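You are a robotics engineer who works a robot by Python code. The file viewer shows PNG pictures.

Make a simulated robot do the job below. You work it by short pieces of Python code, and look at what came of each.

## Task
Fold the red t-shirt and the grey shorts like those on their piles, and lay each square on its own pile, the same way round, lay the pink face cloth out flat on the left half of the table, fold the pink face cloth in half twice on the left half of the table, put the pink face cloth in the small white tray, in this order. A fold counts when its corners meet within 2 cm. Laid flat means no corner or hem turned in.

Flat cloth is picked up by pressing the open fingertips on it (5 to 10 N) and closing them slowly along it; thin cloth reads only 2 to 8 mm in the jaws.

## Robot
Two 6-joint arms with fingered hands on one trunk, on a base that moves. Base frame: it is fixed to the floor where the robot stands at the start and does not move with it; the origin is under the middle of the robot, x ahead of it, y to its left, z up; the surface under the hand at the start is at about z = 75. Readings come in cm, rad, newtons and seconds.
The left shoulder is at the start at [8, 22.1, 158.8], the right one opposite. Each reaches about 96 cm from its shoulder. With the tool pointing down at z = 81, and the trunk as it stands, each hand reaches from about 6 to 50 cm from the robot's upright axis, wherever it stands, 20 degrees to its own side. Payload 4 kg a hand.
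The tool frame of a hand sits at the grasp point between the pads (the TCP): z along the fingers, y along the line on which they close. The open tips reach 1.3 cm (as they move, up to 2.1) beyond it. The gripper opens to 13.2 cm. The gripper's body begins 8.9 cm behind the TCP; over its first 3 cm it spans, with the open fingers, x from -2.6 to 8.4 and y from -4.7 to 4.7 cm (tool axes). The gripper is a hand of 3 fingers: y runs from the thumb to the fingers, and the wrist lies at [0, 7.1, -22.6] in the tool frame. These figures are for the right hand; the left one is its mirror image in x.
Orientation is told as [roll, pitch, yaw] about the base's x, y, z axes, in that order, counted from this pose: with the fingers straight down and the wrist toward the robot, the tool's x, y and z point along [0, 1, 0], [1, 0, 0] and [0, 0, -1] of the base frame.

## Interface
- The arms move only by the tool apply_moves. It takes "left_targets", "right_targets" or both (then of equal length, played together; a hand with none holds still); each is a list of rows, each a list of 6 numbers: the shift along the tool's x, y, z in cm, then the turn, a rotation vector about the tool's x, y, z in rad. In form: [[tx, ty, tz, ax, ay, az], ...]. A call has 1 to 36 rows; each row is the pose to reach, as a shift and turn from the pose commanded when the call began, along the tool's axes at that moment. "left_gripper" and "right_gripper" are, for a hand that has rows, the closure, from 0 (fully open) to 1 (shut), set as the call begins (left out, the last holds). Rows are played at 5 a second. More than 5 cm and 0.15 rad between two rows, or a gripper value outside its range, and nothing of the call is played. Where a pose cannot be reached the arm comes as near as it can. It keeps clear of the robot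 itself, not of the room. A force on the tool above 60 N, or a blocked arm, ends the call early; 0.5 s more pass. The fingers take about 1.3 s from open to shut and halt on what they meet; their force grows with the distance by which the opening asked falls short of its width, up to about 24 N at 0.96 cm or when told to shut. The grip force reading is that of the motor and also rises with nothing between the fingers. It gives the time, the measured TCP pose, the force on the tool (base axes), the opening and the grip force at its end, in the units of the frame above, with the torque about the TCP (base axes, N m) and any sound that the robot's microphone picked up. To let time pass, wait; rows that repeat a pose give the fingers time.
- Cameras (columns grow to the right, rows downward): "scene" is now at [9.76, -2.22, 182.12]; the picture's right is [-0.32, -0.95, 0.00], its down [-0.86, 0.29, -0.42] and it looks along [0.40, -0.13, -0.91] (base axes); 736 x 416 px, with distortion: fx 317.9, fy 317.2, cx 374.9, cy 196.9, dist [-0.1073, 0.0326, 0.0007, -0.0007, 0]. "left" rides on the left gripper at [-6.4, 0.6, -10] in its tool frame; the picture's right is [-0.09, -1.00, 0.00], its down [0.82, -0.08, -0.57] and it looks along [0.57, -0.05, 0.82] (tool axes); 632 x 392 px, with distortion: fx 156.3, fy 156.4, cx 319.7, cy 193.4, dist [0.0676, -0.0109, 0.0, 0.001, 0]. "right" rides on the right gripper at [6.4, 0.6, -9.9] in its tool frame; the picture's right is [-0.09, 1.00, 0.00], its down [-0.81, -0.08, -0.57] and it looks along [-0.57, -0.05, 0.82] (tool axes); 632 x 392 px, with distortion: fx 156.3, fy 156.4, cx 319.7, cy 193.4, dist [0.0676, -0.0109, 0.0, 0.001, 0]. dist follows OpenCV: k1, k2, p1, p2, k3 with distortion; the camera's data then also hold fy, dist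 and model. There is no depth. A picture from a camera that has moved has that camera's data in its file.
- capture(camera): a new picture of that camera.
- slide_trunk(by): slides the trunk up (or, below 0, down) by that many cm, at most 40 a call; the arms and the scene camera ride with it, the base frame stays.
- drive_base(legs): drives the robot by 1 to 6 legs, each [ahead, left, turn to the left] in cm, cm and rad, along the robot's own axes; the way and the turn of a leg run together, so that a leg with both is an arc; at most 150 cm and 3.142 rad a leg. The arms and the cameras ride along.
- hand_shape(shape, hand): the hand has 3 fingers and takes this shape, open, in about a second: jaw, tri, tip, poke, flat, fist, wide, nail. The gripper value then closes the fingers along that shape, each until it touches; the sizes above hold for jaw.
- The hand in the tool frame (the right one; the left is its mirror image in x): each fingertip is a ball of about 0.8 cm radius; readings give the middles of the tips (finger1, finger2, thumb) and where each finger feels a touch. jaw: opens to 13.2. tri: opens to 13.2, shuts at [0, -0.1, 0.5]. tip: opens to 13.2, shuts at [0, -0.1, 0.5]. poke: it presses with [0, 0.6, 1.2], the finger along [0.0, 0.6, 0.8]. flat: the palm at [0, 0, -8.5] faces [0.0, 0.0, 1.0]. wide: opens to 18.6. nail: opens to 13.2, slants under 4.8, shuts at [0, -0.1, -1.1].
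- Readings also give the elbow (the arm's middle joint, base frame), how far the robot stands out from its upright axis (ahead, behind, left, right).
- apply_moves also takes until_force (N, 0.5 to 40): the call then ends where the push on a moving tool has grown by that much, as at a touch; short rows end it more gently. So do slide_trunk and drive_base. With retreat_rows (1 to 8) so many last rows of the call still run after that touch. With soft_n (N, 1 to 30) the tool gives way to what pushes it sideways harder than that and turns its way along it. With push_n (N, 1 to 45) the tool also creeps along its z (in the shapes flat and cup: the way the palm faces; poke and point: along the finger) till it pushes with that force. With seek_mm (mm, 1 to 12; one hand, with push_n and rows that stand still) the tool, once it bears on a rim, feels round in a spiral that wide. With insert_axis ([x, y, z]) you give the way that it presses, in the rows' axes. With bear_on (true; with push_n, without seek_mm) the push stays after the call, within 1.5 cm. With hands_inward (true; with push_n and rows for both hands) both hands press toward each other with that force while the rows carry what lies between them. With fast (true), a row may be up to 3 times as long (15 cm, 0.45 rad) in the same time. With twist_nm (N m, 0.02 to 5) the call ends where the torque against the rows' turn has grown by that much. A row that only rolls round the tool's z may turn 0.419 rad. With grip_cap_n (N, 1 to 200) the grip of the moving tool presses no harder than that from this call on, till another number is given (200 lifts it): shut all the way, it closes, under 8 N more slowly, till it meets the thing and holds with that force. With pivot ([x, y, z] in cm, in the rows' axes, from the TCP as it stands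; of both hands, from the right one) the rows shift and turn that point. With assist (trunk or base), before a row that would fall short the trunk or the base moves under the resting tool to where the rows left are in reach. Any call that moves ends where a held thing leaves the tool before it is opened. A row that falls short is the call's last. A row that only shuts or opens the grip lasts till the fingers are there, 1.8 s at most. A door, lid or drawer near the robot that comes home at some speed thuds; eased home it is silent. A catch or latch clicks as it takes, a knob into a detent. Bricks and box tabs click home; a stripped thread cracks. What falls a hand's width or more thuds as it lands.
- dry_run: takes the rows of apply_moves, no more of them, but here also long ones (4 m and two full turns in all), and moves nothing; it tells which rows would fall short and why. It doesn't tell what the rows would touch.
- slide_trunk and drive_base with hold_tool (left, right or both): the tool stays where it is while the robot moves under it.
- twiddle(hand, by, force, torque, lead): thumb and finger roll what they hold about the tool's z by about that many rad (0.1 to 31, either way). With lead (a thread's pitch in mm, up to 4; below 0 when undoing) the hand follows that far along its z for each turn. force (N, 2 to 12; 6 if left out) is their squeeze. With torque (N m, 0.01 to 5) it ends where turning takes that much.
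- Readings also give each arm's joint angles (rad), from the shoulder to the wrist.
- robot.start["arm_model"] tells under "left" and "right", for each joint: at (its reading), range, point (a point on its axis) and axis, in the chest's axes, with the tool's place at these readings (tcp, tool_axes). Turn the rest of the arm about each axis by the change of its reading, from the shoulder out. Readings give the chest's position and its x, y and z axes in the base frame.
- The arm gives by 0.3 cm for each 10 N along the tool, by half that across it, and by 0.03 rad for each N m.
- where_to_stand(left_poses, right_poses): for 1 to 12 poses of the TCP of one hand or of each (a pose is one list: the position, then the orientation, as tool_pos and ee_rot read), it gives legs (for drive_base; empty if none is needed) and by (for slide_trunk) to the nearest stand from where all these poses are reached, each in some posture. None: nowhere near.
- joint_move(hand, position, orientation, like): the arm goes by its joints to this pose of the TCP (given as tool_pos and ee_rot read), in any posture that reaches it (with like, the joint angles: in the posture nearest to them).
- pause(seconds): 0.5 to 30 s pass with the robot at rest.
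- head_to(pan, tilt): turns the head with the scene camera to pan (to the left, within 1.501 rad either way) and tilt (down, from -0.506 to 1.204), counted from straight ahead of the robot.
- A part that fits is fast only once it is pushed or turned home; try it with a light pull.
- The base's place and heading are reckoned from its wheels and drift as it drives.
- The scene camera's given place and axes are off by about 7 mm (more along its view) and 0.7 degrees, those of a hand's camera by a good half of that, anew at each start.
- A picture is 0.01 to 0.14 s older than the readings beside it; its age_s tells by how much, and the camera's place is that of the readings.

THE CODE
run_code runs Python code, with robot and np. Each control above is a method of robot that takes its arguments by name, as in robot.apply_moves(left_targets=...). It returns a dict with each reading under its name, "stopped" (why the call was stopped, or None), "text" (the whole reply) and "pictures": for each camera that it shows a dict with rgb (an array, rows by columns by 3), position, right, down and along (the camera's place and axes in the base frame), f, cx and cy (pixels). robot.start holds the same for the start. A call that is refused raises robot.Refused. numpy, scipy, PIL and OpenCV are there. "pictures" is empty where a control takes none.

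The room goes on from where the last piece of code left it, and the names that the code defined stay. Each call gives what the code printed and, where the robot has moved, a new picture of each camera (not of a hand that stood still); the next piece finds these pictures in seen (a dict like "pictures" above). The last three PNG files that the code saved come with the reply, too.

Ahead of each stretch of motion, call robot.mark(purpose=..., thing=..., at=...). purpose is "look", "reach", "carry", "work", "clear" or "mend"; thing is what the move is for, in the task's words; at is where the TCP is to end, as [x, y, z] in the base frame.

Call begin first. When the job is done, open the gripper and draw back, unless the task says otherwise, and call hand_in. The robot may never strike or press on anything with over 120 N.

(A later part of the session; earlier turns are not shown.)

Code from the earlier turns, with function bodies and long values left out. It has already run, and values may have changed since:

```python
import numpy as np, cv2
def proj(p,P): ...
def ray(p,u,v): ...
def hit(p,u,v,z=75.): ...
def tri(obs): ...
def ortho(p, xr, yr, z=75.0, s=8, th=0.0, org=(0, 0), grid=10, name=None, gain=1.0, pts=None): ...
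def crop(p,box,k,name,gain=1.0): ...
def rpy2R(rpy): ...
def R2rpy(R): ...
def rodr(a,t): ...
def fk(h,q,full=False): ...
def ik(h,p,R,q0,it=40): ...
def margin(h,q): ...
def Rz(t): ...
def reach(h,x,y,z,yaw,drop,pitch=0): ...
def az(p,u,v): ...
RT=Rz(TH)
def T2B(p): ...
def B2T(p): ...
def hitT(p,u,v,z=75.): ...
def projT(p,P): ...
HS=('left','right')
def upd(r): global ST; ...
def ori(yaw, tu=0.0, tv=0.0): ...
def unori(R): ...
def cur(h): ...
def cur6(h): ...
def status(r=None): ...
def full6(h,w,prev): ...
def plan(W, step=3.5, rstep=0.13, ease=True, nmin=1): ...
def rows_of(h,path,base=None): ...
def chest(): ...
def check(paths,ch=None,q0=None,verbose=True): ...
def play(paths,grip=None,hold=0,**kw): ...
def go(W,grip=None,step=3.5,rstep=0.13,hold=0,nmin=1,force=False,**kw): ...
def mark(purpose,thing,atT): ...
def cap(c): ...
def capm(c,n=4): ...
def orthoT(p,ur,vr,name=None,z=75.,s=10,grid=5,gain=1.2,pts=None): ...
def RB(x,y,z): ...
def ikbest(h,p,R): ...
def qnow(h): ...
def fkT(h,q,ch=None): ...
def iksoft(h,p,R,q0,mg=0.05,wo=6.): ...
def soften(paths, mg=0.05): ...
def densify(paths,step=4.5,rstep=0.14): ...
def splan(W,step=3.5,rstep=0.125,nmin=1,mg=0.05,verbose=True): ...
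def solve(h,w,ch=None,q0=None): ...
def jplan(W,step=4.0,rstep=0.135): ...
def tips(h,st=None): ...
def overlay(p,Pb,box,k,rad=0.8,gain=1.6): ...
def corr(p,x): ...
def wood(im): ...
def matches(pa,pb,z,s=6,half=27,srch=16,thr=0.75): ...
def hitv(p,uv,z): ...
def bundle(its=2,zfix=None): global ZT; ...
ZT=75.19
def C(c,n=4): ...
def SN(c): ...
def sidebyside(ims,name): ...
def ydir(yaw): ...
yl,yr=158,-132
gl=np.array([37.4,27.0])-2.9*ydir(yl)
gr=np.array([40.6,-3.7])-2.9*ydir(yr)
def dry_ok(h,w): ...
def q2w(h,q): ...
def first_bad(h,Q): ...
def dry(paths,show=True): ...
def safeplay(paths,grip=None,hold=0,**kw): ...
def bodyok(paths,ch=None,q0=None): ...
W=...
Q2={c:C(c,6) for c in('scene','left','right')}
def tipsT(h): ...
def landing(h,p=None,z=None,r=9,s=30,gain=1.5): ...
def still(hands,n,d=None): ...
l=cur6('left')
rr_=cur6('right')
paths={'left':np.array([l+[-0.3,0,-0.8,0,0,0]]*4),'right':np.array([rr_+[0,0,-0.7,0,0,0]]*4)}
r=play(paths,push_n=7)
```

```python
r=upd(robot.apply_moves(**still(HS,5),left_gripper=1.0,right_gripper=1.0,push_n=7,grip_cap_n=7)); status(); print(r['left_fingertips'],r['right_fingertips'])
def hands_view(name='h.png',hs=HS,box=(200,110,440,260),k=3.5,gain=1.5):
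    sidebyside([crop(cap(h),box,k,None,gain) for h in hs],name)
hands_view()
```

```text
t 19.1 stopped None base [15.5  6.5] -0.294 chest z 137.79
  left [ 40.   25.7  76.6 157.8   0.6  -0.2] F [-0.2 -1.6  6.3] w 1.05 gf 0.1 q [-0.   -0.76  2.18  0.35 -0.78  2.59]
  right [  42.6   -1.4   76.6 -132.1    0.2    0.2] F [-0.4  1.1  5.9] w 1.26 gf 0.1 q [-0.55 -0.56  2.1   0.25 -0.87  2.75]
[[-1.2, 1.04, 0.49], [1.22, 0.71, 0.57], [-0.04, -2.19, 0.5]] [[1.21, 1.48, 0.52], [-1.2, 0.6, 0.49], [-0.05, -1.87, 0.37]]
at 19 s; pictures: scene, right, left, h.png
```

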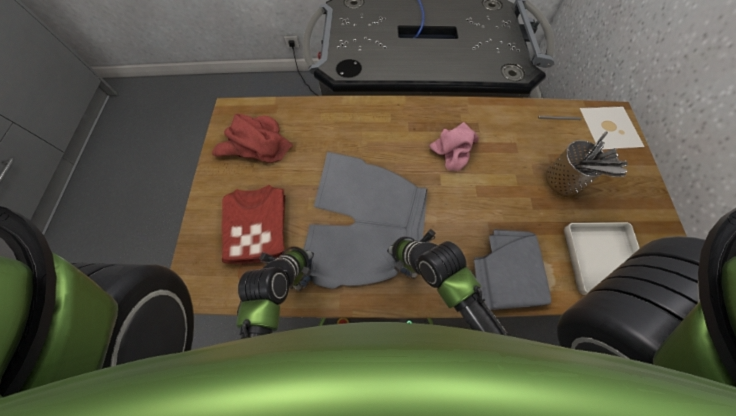

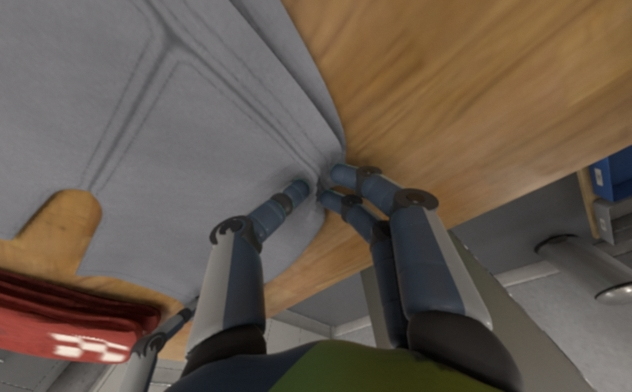

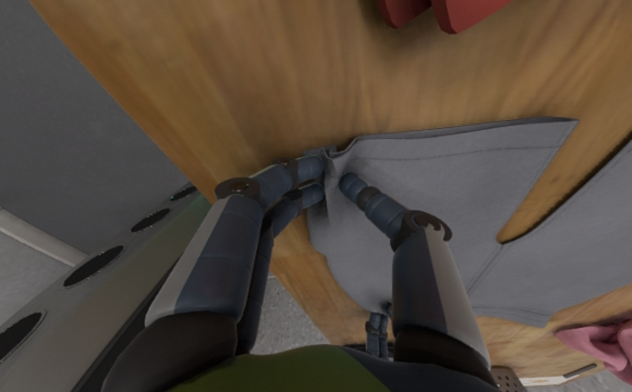

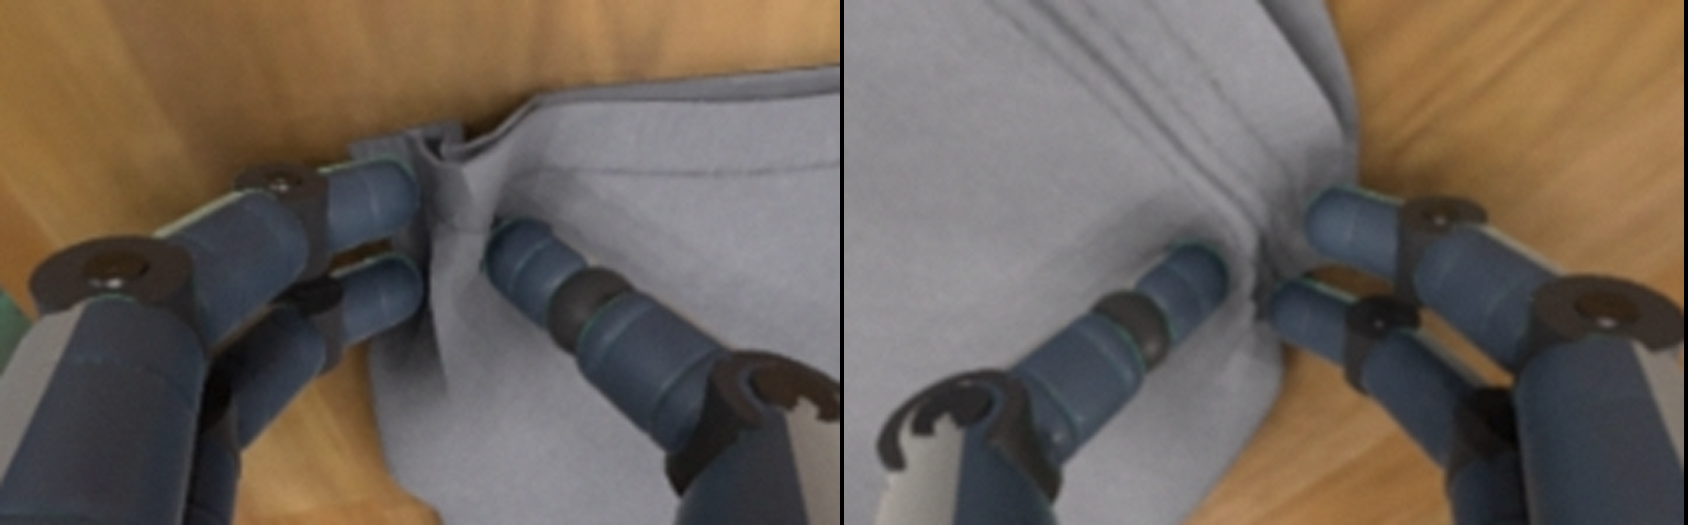

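```python
r=upd(robot.apply_moves(**still(HS,3),left_gripper=1.0,right_gripper=1.0,grip_cap_n=200)); status(); print(r['left_fingertips'],r['right_fingertips'])
hands_view()
orthoT(C('scene'),(30,88),(-15,35),'o_s.png',s=14,grid=5,z=ZT+0.3,gain=1.4)
```

```text
t 20.8 stopped None base [15.5  6.5] -0.294 chest z 137.73
  left [ 40.   25.7  76.6 157.8   0.4  -0.2] F [-0.  -2.1  3.7] w 0.46 gf 24.2 q [-0.   -0.76  2.18  0.35 -0.78  2.6 ]
  right [  42.7   -1.4   76.5 -132.1    0.3    0.4] F [0.5 1.2 2.9] w 0.32 gf 24.1 q [-0.54 -0.56  2.1   0.25 -0.87  2.75]
[[-1.25, 0.04, 0.38], [1.17, -0.2, 0.4], [-0.04, -1.62, 0.34]] [[1.2, -0.12, 0.33], [-1.2, -0.25, 0.39], [0.05, -1.57, 0.29]]
at 21 s; pictures: scene, right, h.png, o_s.png
```

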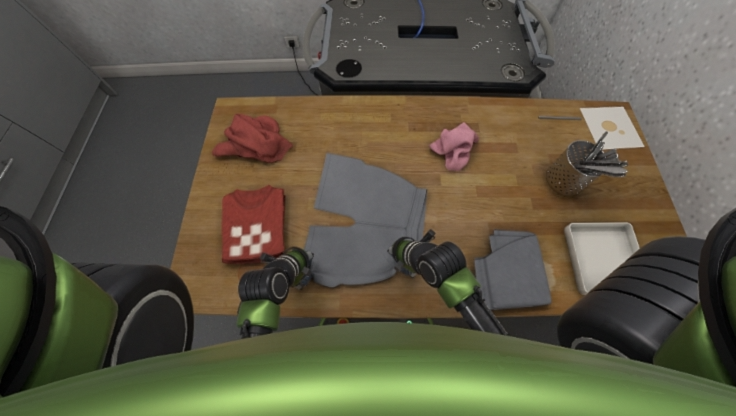

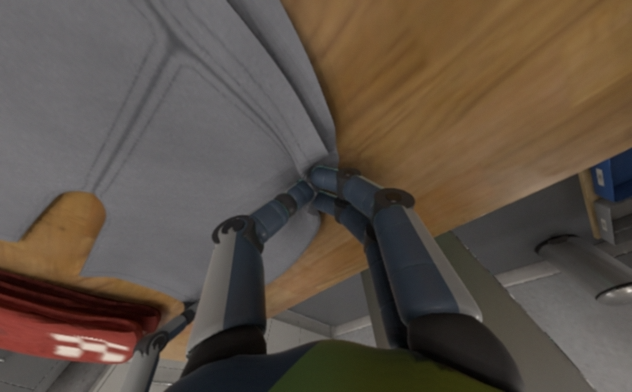

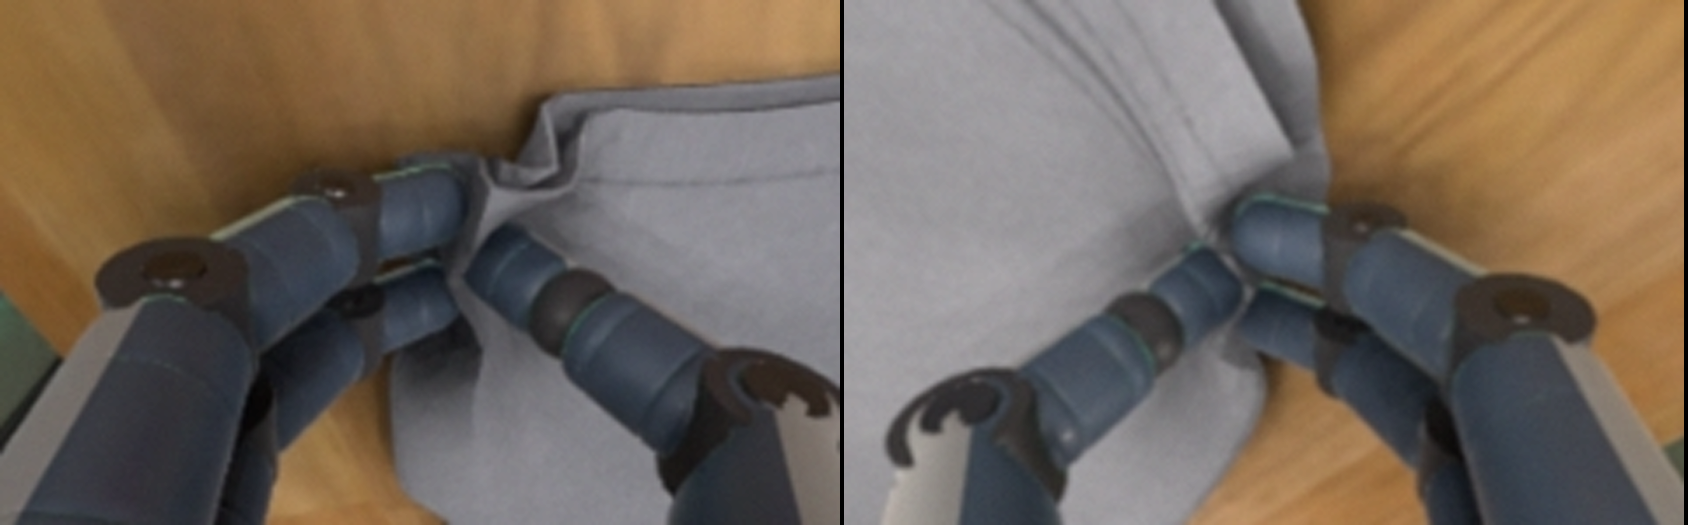

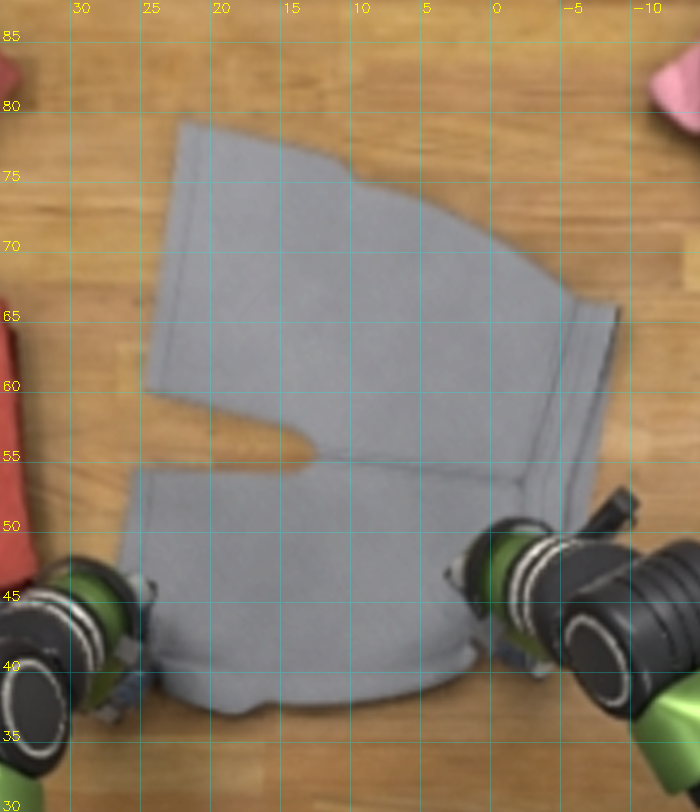

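```python
def arc(h,Cc,n,R,angs,yaws,z0=ZT+0.6,tilt=None):
    out=[]
    for i,(a,y) in enumerate(zip(angs,yaws)):
        Ri=R[i] if hasattr(R,'__len__') else R
        a=np.radians(a); xy=np.array(Cc)-np.array(n)*Ri*np.cos(a)+0.9*ydir(y)
        out.append([*xy,z0+Ri*np.sin(a)+0.3,y]+list(tilt[i] if tilt else (0,0)))
    return out
nn=np.array([0.992,-0.125])
angs=[20,45,70,95,120,140]
W={'left':arc('left',(56.8,23.4),nn,[16.6,17.2,17.6,17.8,17.4,17.2],angs,[158]*6),'right':arc('right',(53.6,-2.0),nn,[10.4,10.6,10.8,10.8,10.8,10.6],angs,[-133,-136,-140,-145,-149,-152])}
paths=plan(W,step=2.8); check(paths); bodyok(paths)
mark('work','grey shorts',[73,21.5,77.5])
r=safeplay(paths); status()
```

```text
chk left n 17 err 0.01 margin [1.77 0.38 0.05 2.55 0.5  0.1 ] maxdq [0.02 0.09 0.1  0.03 0.1  0.05] |q5|min 0.79 elbow zmin 100 qend [-0.1   0.07  1.88  0.19 -1.29  2.87]
 chk right n 17 err 0.02 margin [1.34 0.59 0.27 2.61 0.73 0.09] maxdq [0.03 0.04 0.05 0.01 0.05 0.02] |q5|min 0.87 elbow zmin 100 qend [-0.27 -0.13  1.97  0.16 -1.17  2.91]
t 24.7 stopped None base [15.5  6.5] -0.294 chest z 137.7
  left [ 69.2  22.4  86.5 158.1  -0.2   0.3] F [-1.  -2.5 -0.1] w 0.4 gf 24.0 q [-0.09  0.07  1.87  0.19 -1.27  2.86]
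  right [  60.9   -3.1   82.6 -151.9   -0.4   -0.2] F [1.6 2.3 0.5] w 0.37 gf 24.1 q [-0.28 -0.13  1.96  0.14 -1.16  2.92]
at 25 s; pictures: scene, right, left
```

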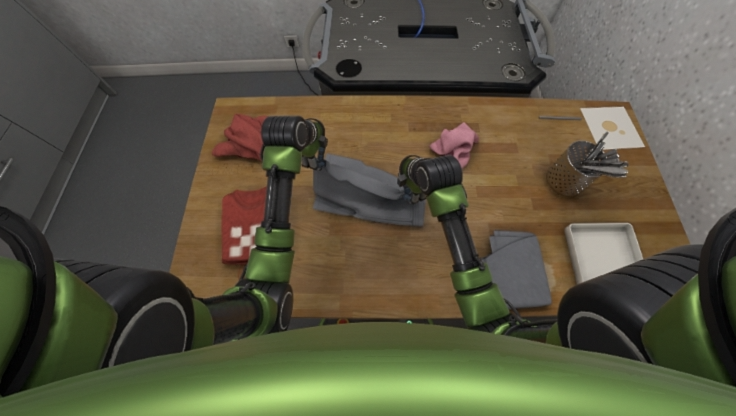

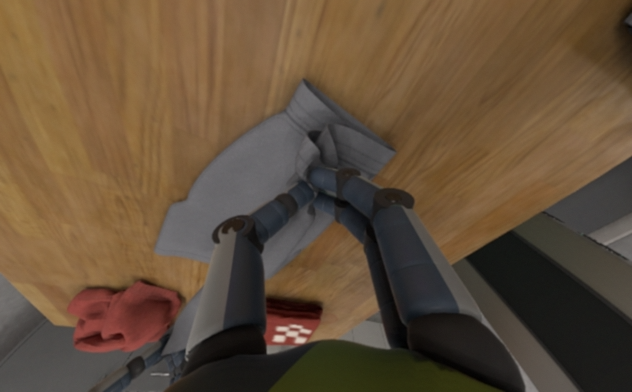

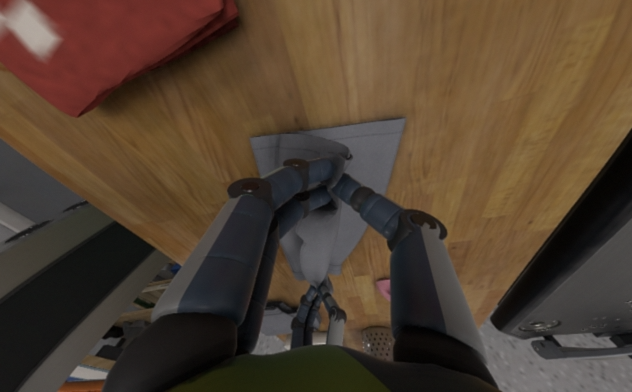

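```python
hands_view(box=(200,70,440,300),k=3.5)
s_=C('scene')
sidebyside([orthoT(s_,(45,88),(-15,35),None,s=16,grid=5,z=ZT+0.3,gain=1.4),crop(s_,(295,130,440,240),6,None,1.4)],'o_s.png')
```

```text
at 25 s; pictures: h.png, o_s.png
```

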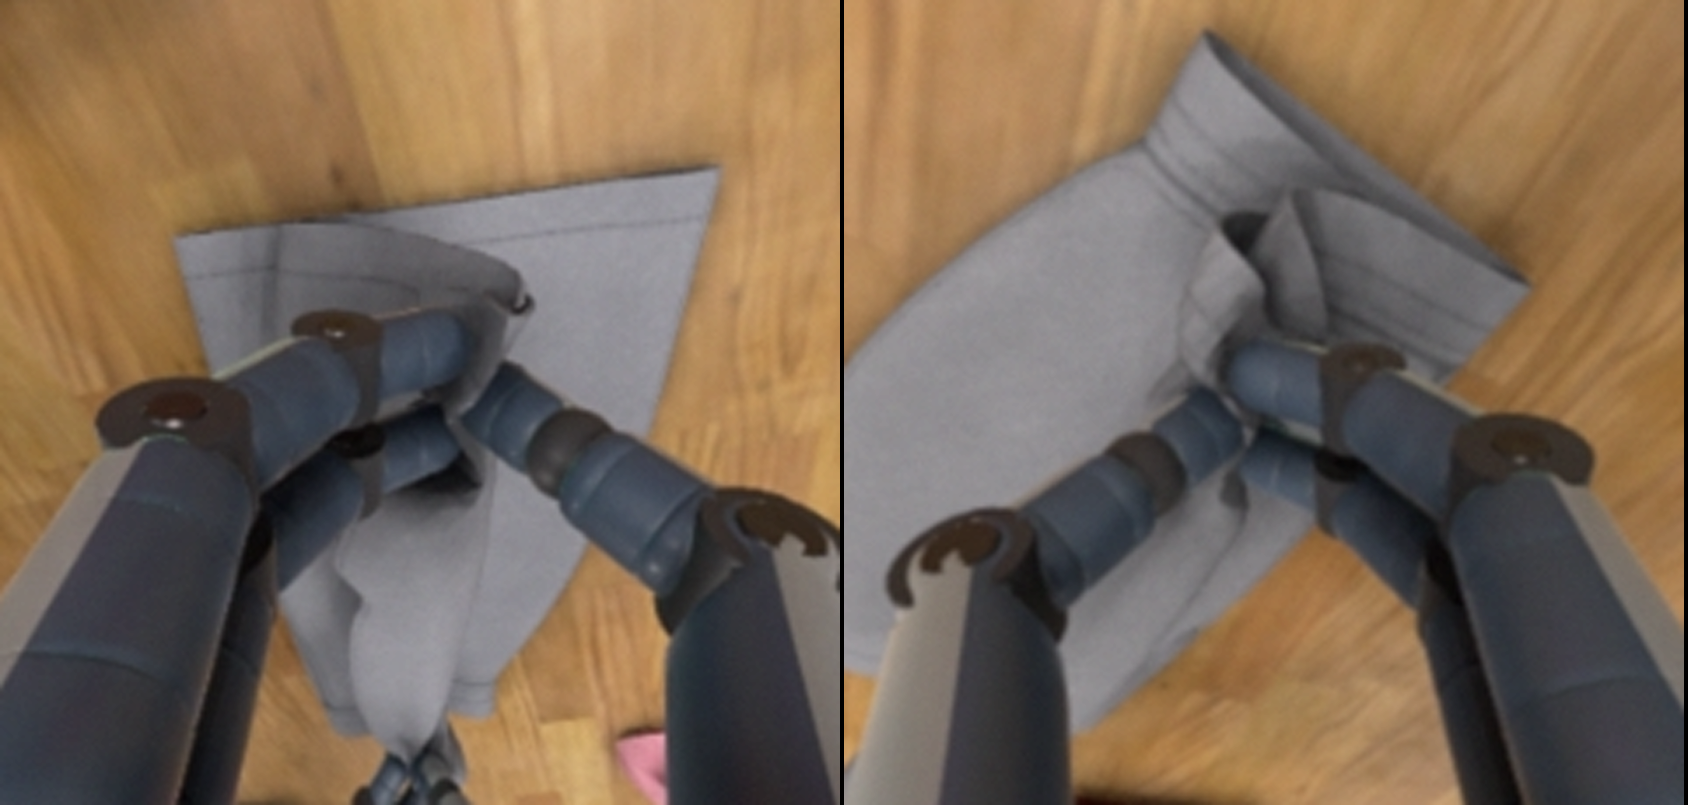

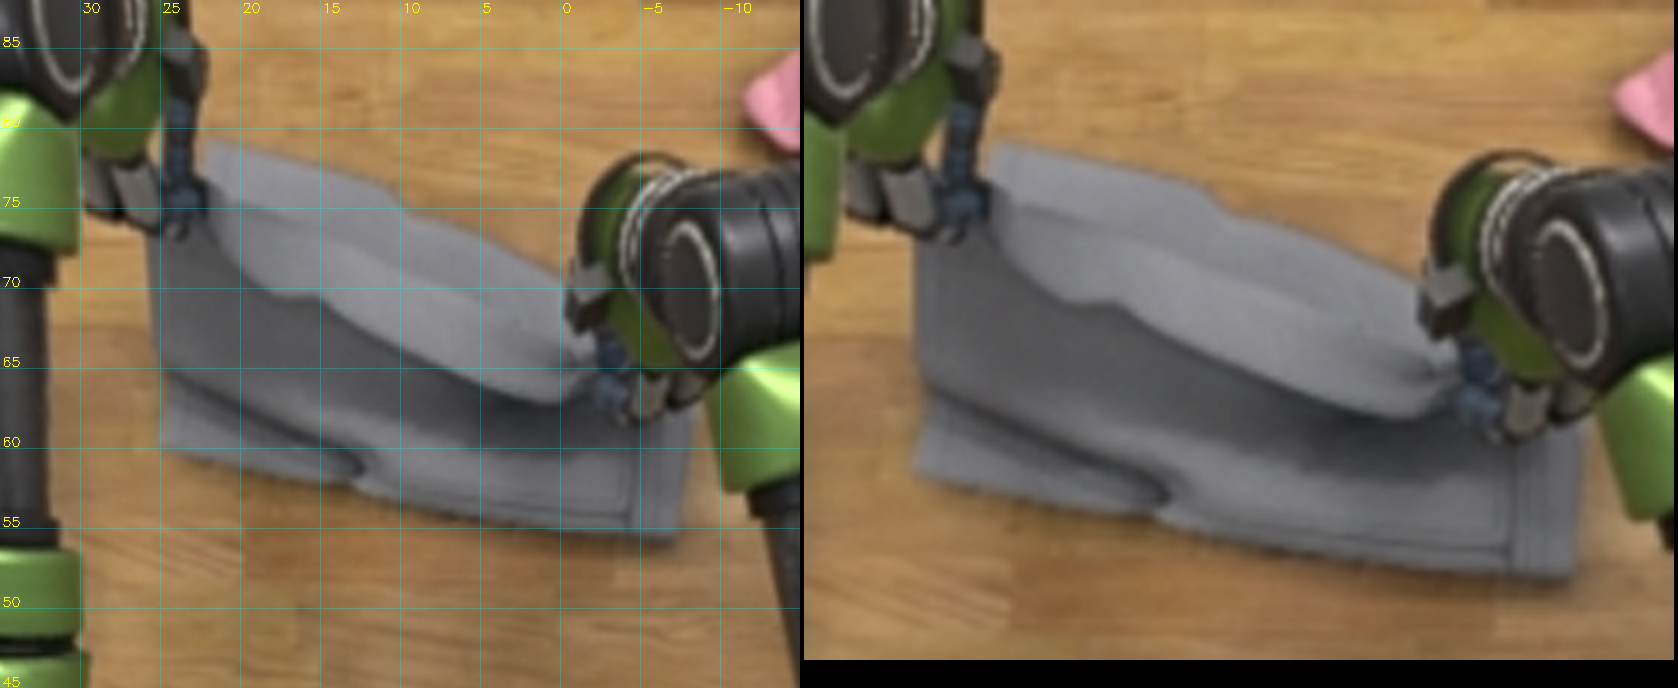

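```python
l_=C('left',6); r_=C('right',6); s_=C('scene',8)
crop(l_,(240,115,370,215),10,'c1.png',1.9)
crop(s_,(305,160,375,230),14,'c2.png',1.7)
X,e=tri([(l_,200+278/3.5,70+222/3.5),(s_,*projT(s_,[64.7,25,ZT+0.3]))]);print(B2T(X),e)
X,e=tri([(l_,200+175/3.5,70+237/3.5),(s_,*projT(s_,[60,25,ZT+0.3]))]);print(B2T(X),e)
```

```text
[64.35423723 24.71733001 76.34482481] [0.11978104737496051, 0.11978104737495535]
[60.09100652 24.99836538 75.30929405] [0.047576920054283135, 0.047576920054281976]
at 25 s; pictures: c1.png, c2.png
```

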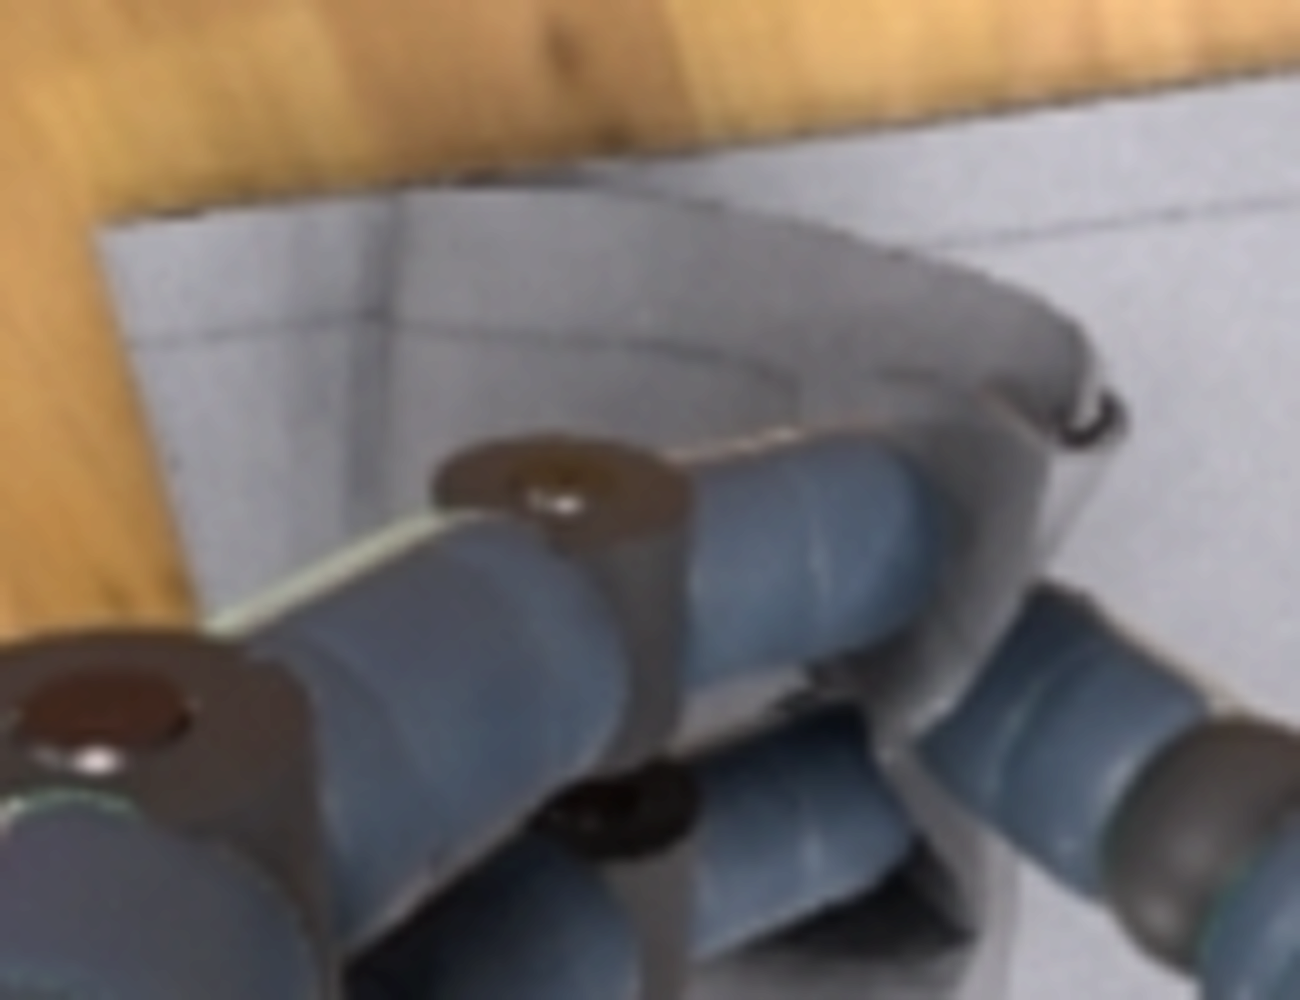

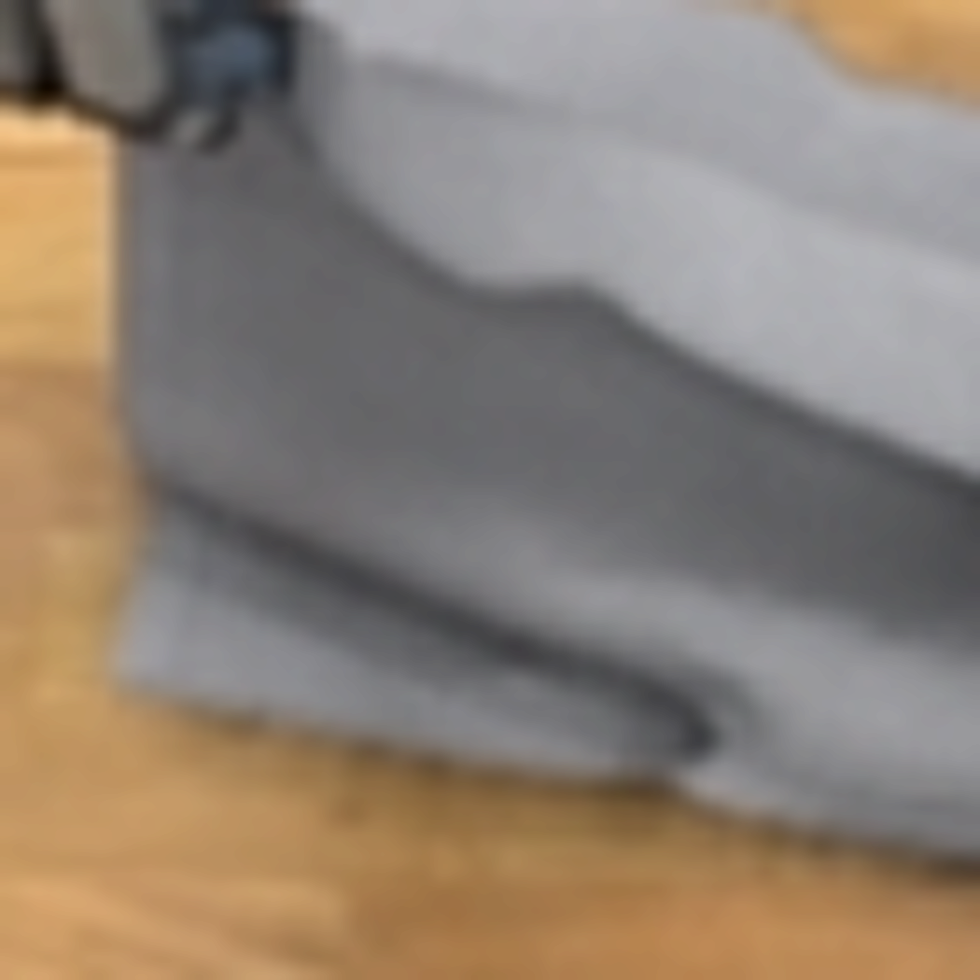

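```python
mark('work','grey shorts',[71.5,21.8,77.5])
W={'left':[[66.3,22.5,87.6,158],[63.6,22.8,87.2,158]],'right':[[58.6,-2.9,83.5,-149],[56.6,-2.8,83.3,-147]]}
paths=plan(W,step=2); r=safeplay(paths); status()
def look2(ur=(45,88),vr=(-15,35),box=(200,70,440,300),s=16):
    hands_view(box=box,k=3)
    orthoT(C('scene'),ur,vr,'o_s.png',s=s,grid=5,z=ZT+0.4,gain=1.4)
look2()
```

```text
t 26.4 stopped None base [15.5  6.5] -0.294 chest z 137.7
  left [ 63.7  22.7  87.  158.3  -0.2   0.3] F [ 0.1 -2.4 -0.3] w 0.39 gf 23.8 q [-0.1  -0.07  2.04  0.18 -1.3   2.88]
  right [  56.5   -3.1   83.4 -146.8    0.1   -0.1] F [-0.2  2.   0.3] w 0.37 gf 24.1 q [-0.31 -0.24  2.08  0.19 -1.17  2.85]
at 26 s; pictures: scene, right, left, h.png, o_s.png
```

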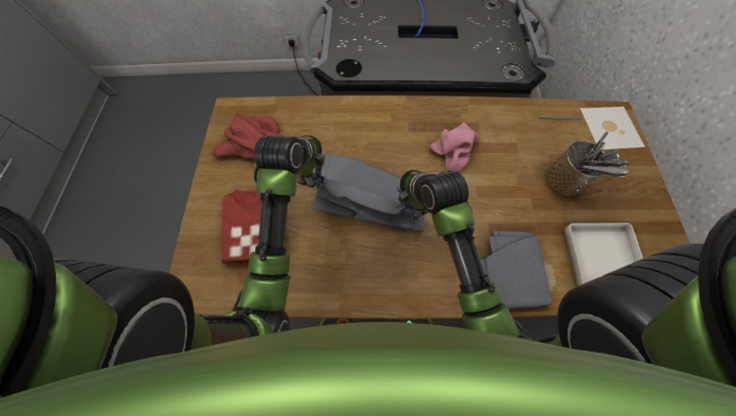

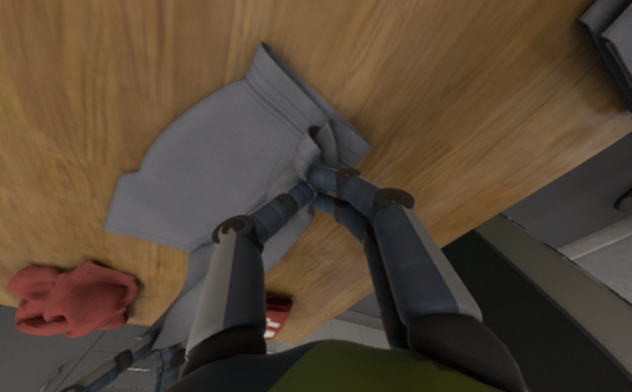

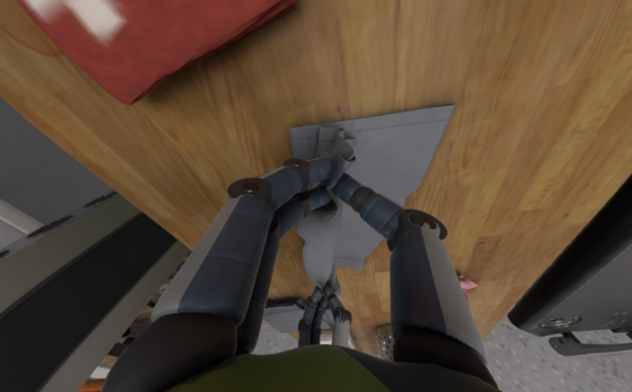

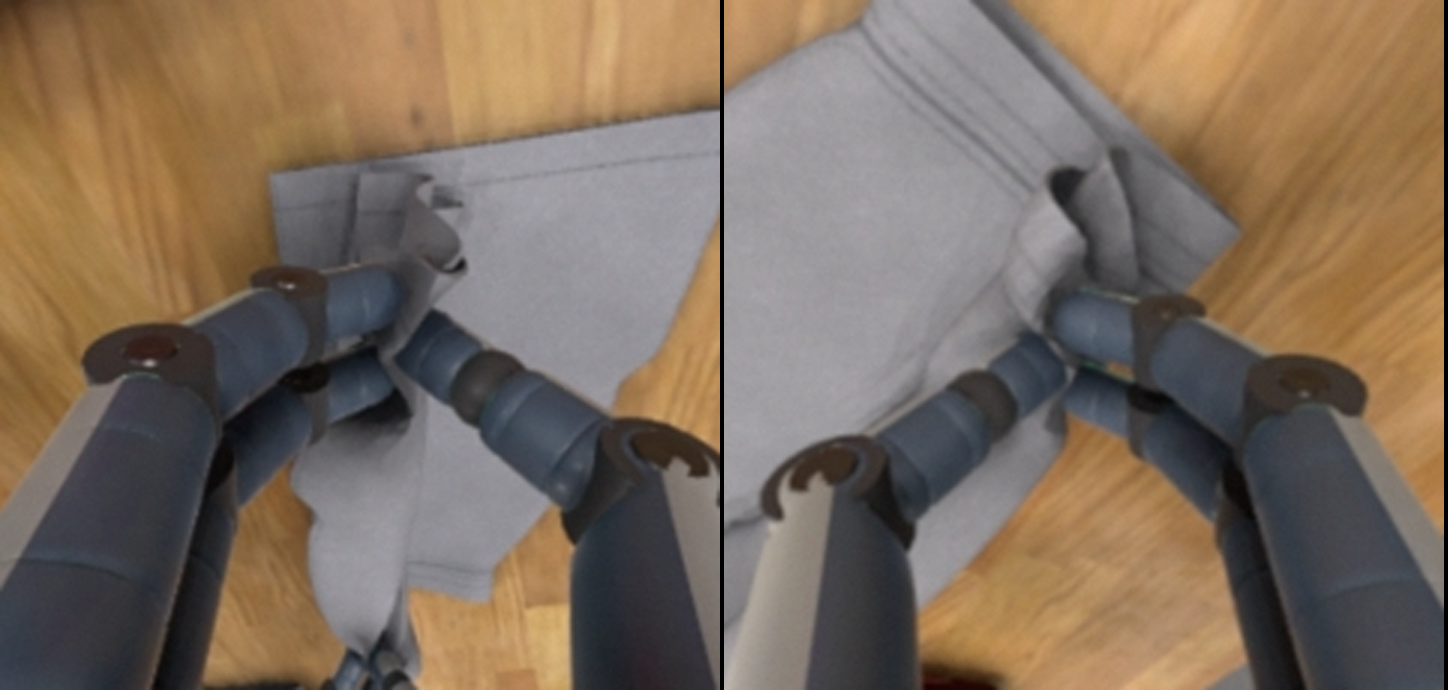

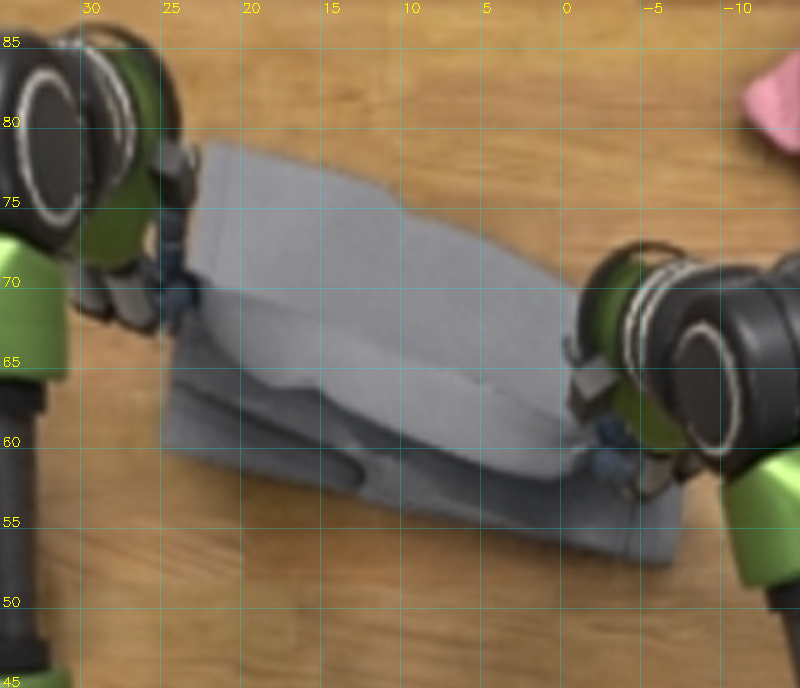

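```python
W={'left':[[61.3,23.0,89.8,158],[59.6,23.2,89.6,158]],'right':[[56.0,-2.9,84.0,-146],[55.6,-2.7,84.0,-146]]}
paths=plan(W,step=2); r=safeplay(paths); status(); look2()
```

```text
t 28.7 stopped None base [15.5  6.5] -0.294 chest z 137.79
  left [ 59.5  23.1  90.  157.7   0.2  -0.1] F [ 0.1 -1.3 -0.6] w 0.39 gf 23.9 q [-0.09 -0.16  2.22  0.2  -1.37  2.88]
  right [  55.5   -2.6   84.  -146.3   -0.1   -0.3] F [-0.3  1.1 -0.3] w 0.37 gf 23.9 q [-0.33 -0.26  2.11  0.18 -1.18  2.87]
at 29 s; pictures: scene, right, left, h.png, o_s.png
```

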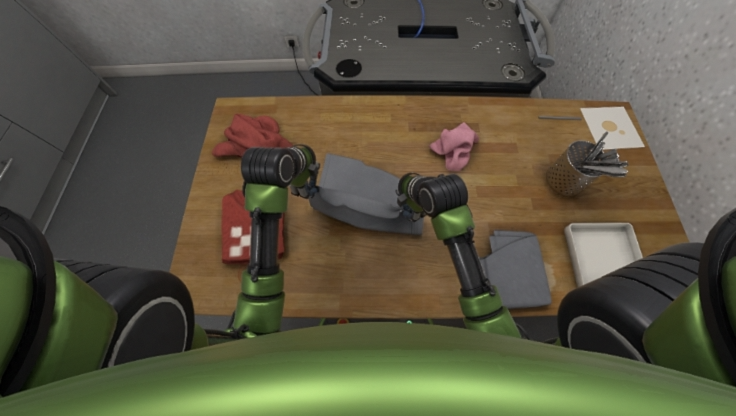

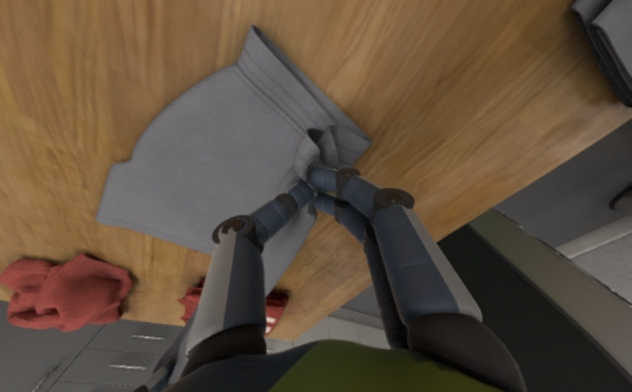

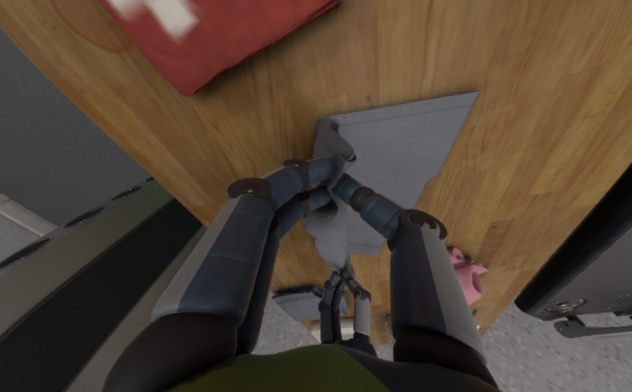

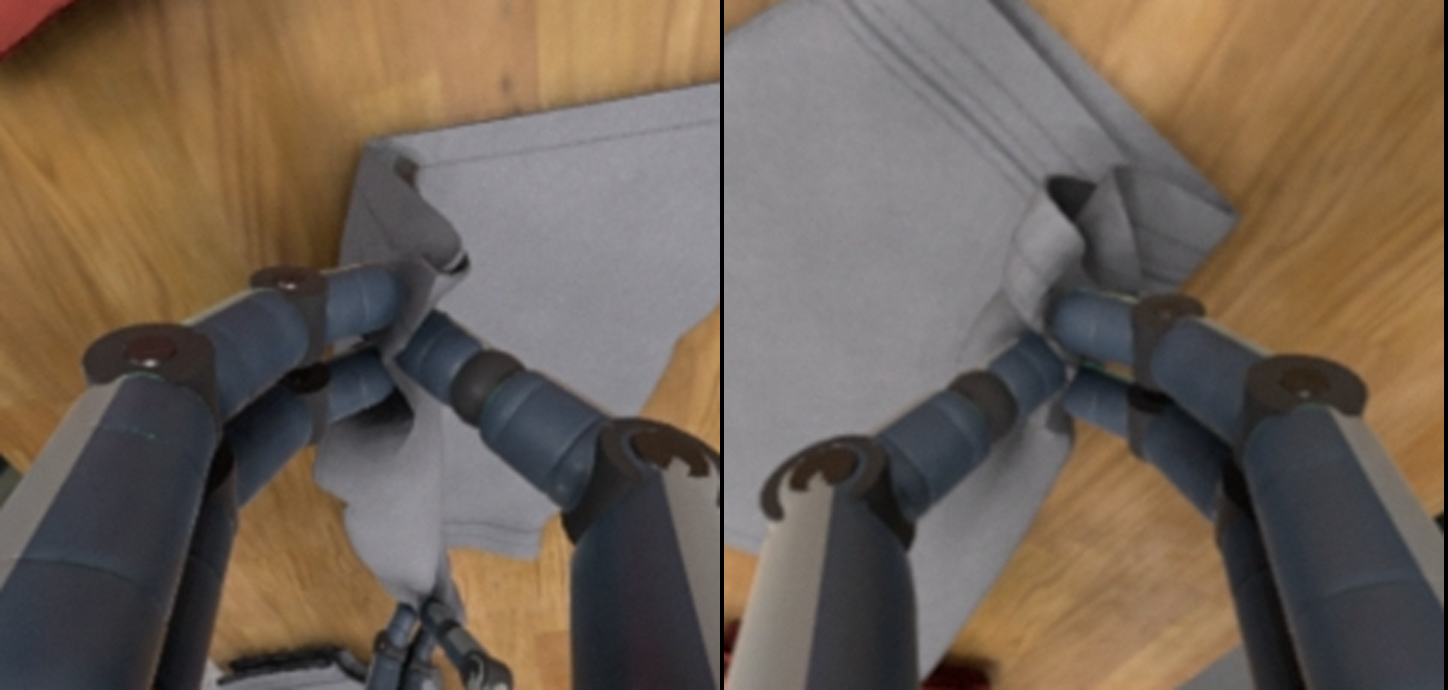

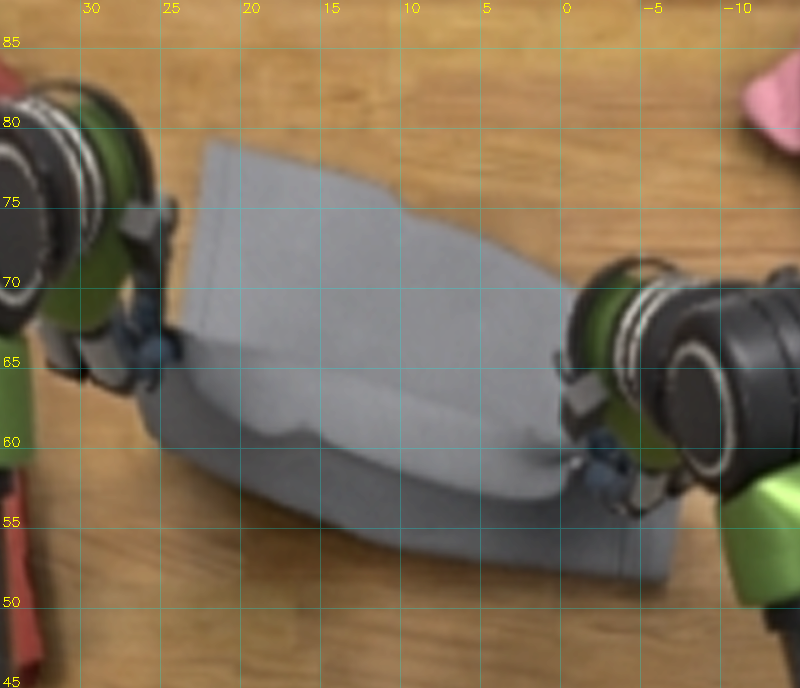

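```python
l_=C('left',6)
crop(l_,(295,100,385,190),11,'c1.png',2.0)
for z in(75.5,76.5,77.5): print(z,hitT(l_,336.7,124.3,z).round(1),hitT(l_,322,118,z).round(1))
r_=C('right',6)
crop(r_,(150,130,380,350),5,'c2.png',1.6)
```

```text
75.5 [62.1 23.6 75.5] [60.2 25.  75.5]
76.5 [62.  23.8 76.5] [60.3 25.1 76.5]
77.5 [62.  24.  77.5] [60.3 25.3 77.5]
at 29 s; pictures: c1.png, c2.png
```

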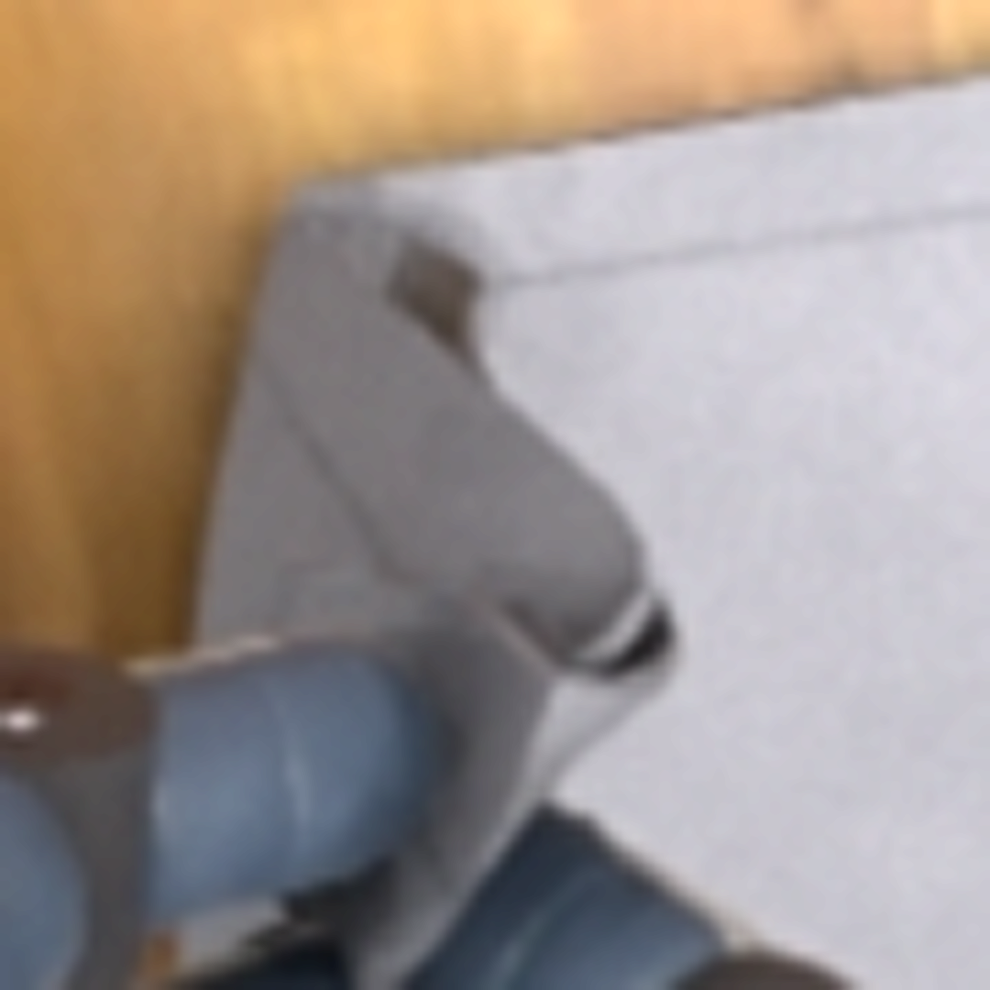

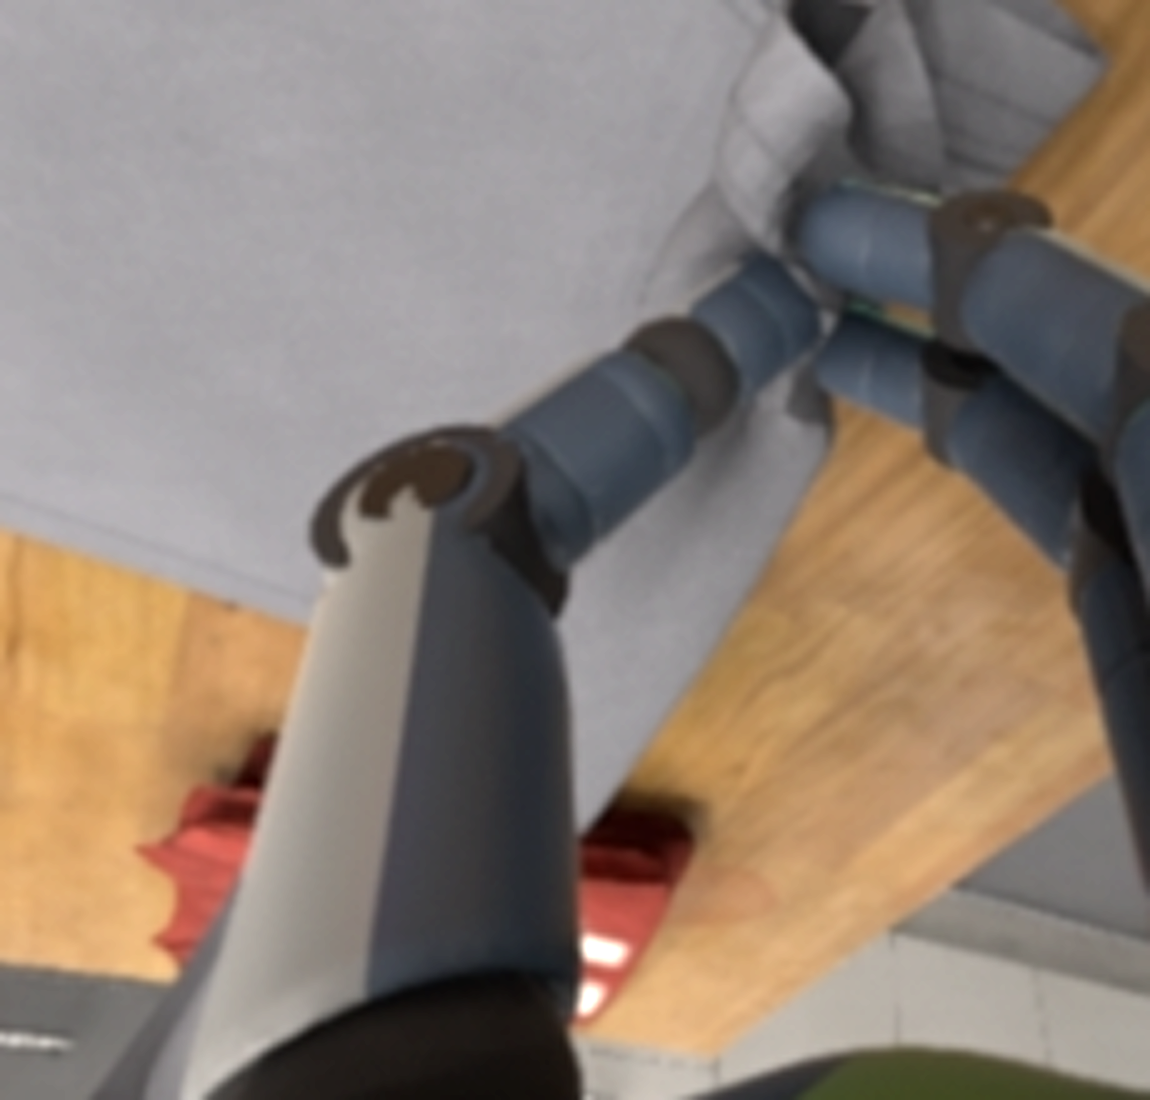

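```python
W={'left':[[58.6,23.3,91.3,158],[60.3,23.1,91.0,158],[62.5,22.8,88.8,158],[65,22.5,85.8,158]],'right':[[55.4,-2.6,84.4,-146],[56.0,-2.7,84.2,-146],[57.3,-2.8,83.0,-147],[58.6,-3.0,81.5,-149]]}
paths=plan(W,step=1.3); r=safeplay(paths); status(); look2()
```

```text
t 31.4 stopped None base [15.5  6.5] -0.294 chest z 137.79
  left [ 65.   22.6  85.6 158.2  -0.1  -0.3] F [-1.  -1.5 -0.3] w 0.39 gf 24.1 q [-0.09 -0.05  1.97  0.2  -1.25  2.86]
  right [  58.5   -3.1   81.5 -148.9   -0.1    0.5] F [-0.   1.5 -0.3] w 0.37 gf 24.2 q [-0.29 -0.2   1.99  0.19 -1.12  2.86]
at 31 s; pictures: scene, right, left, h.png, o_s.png
```

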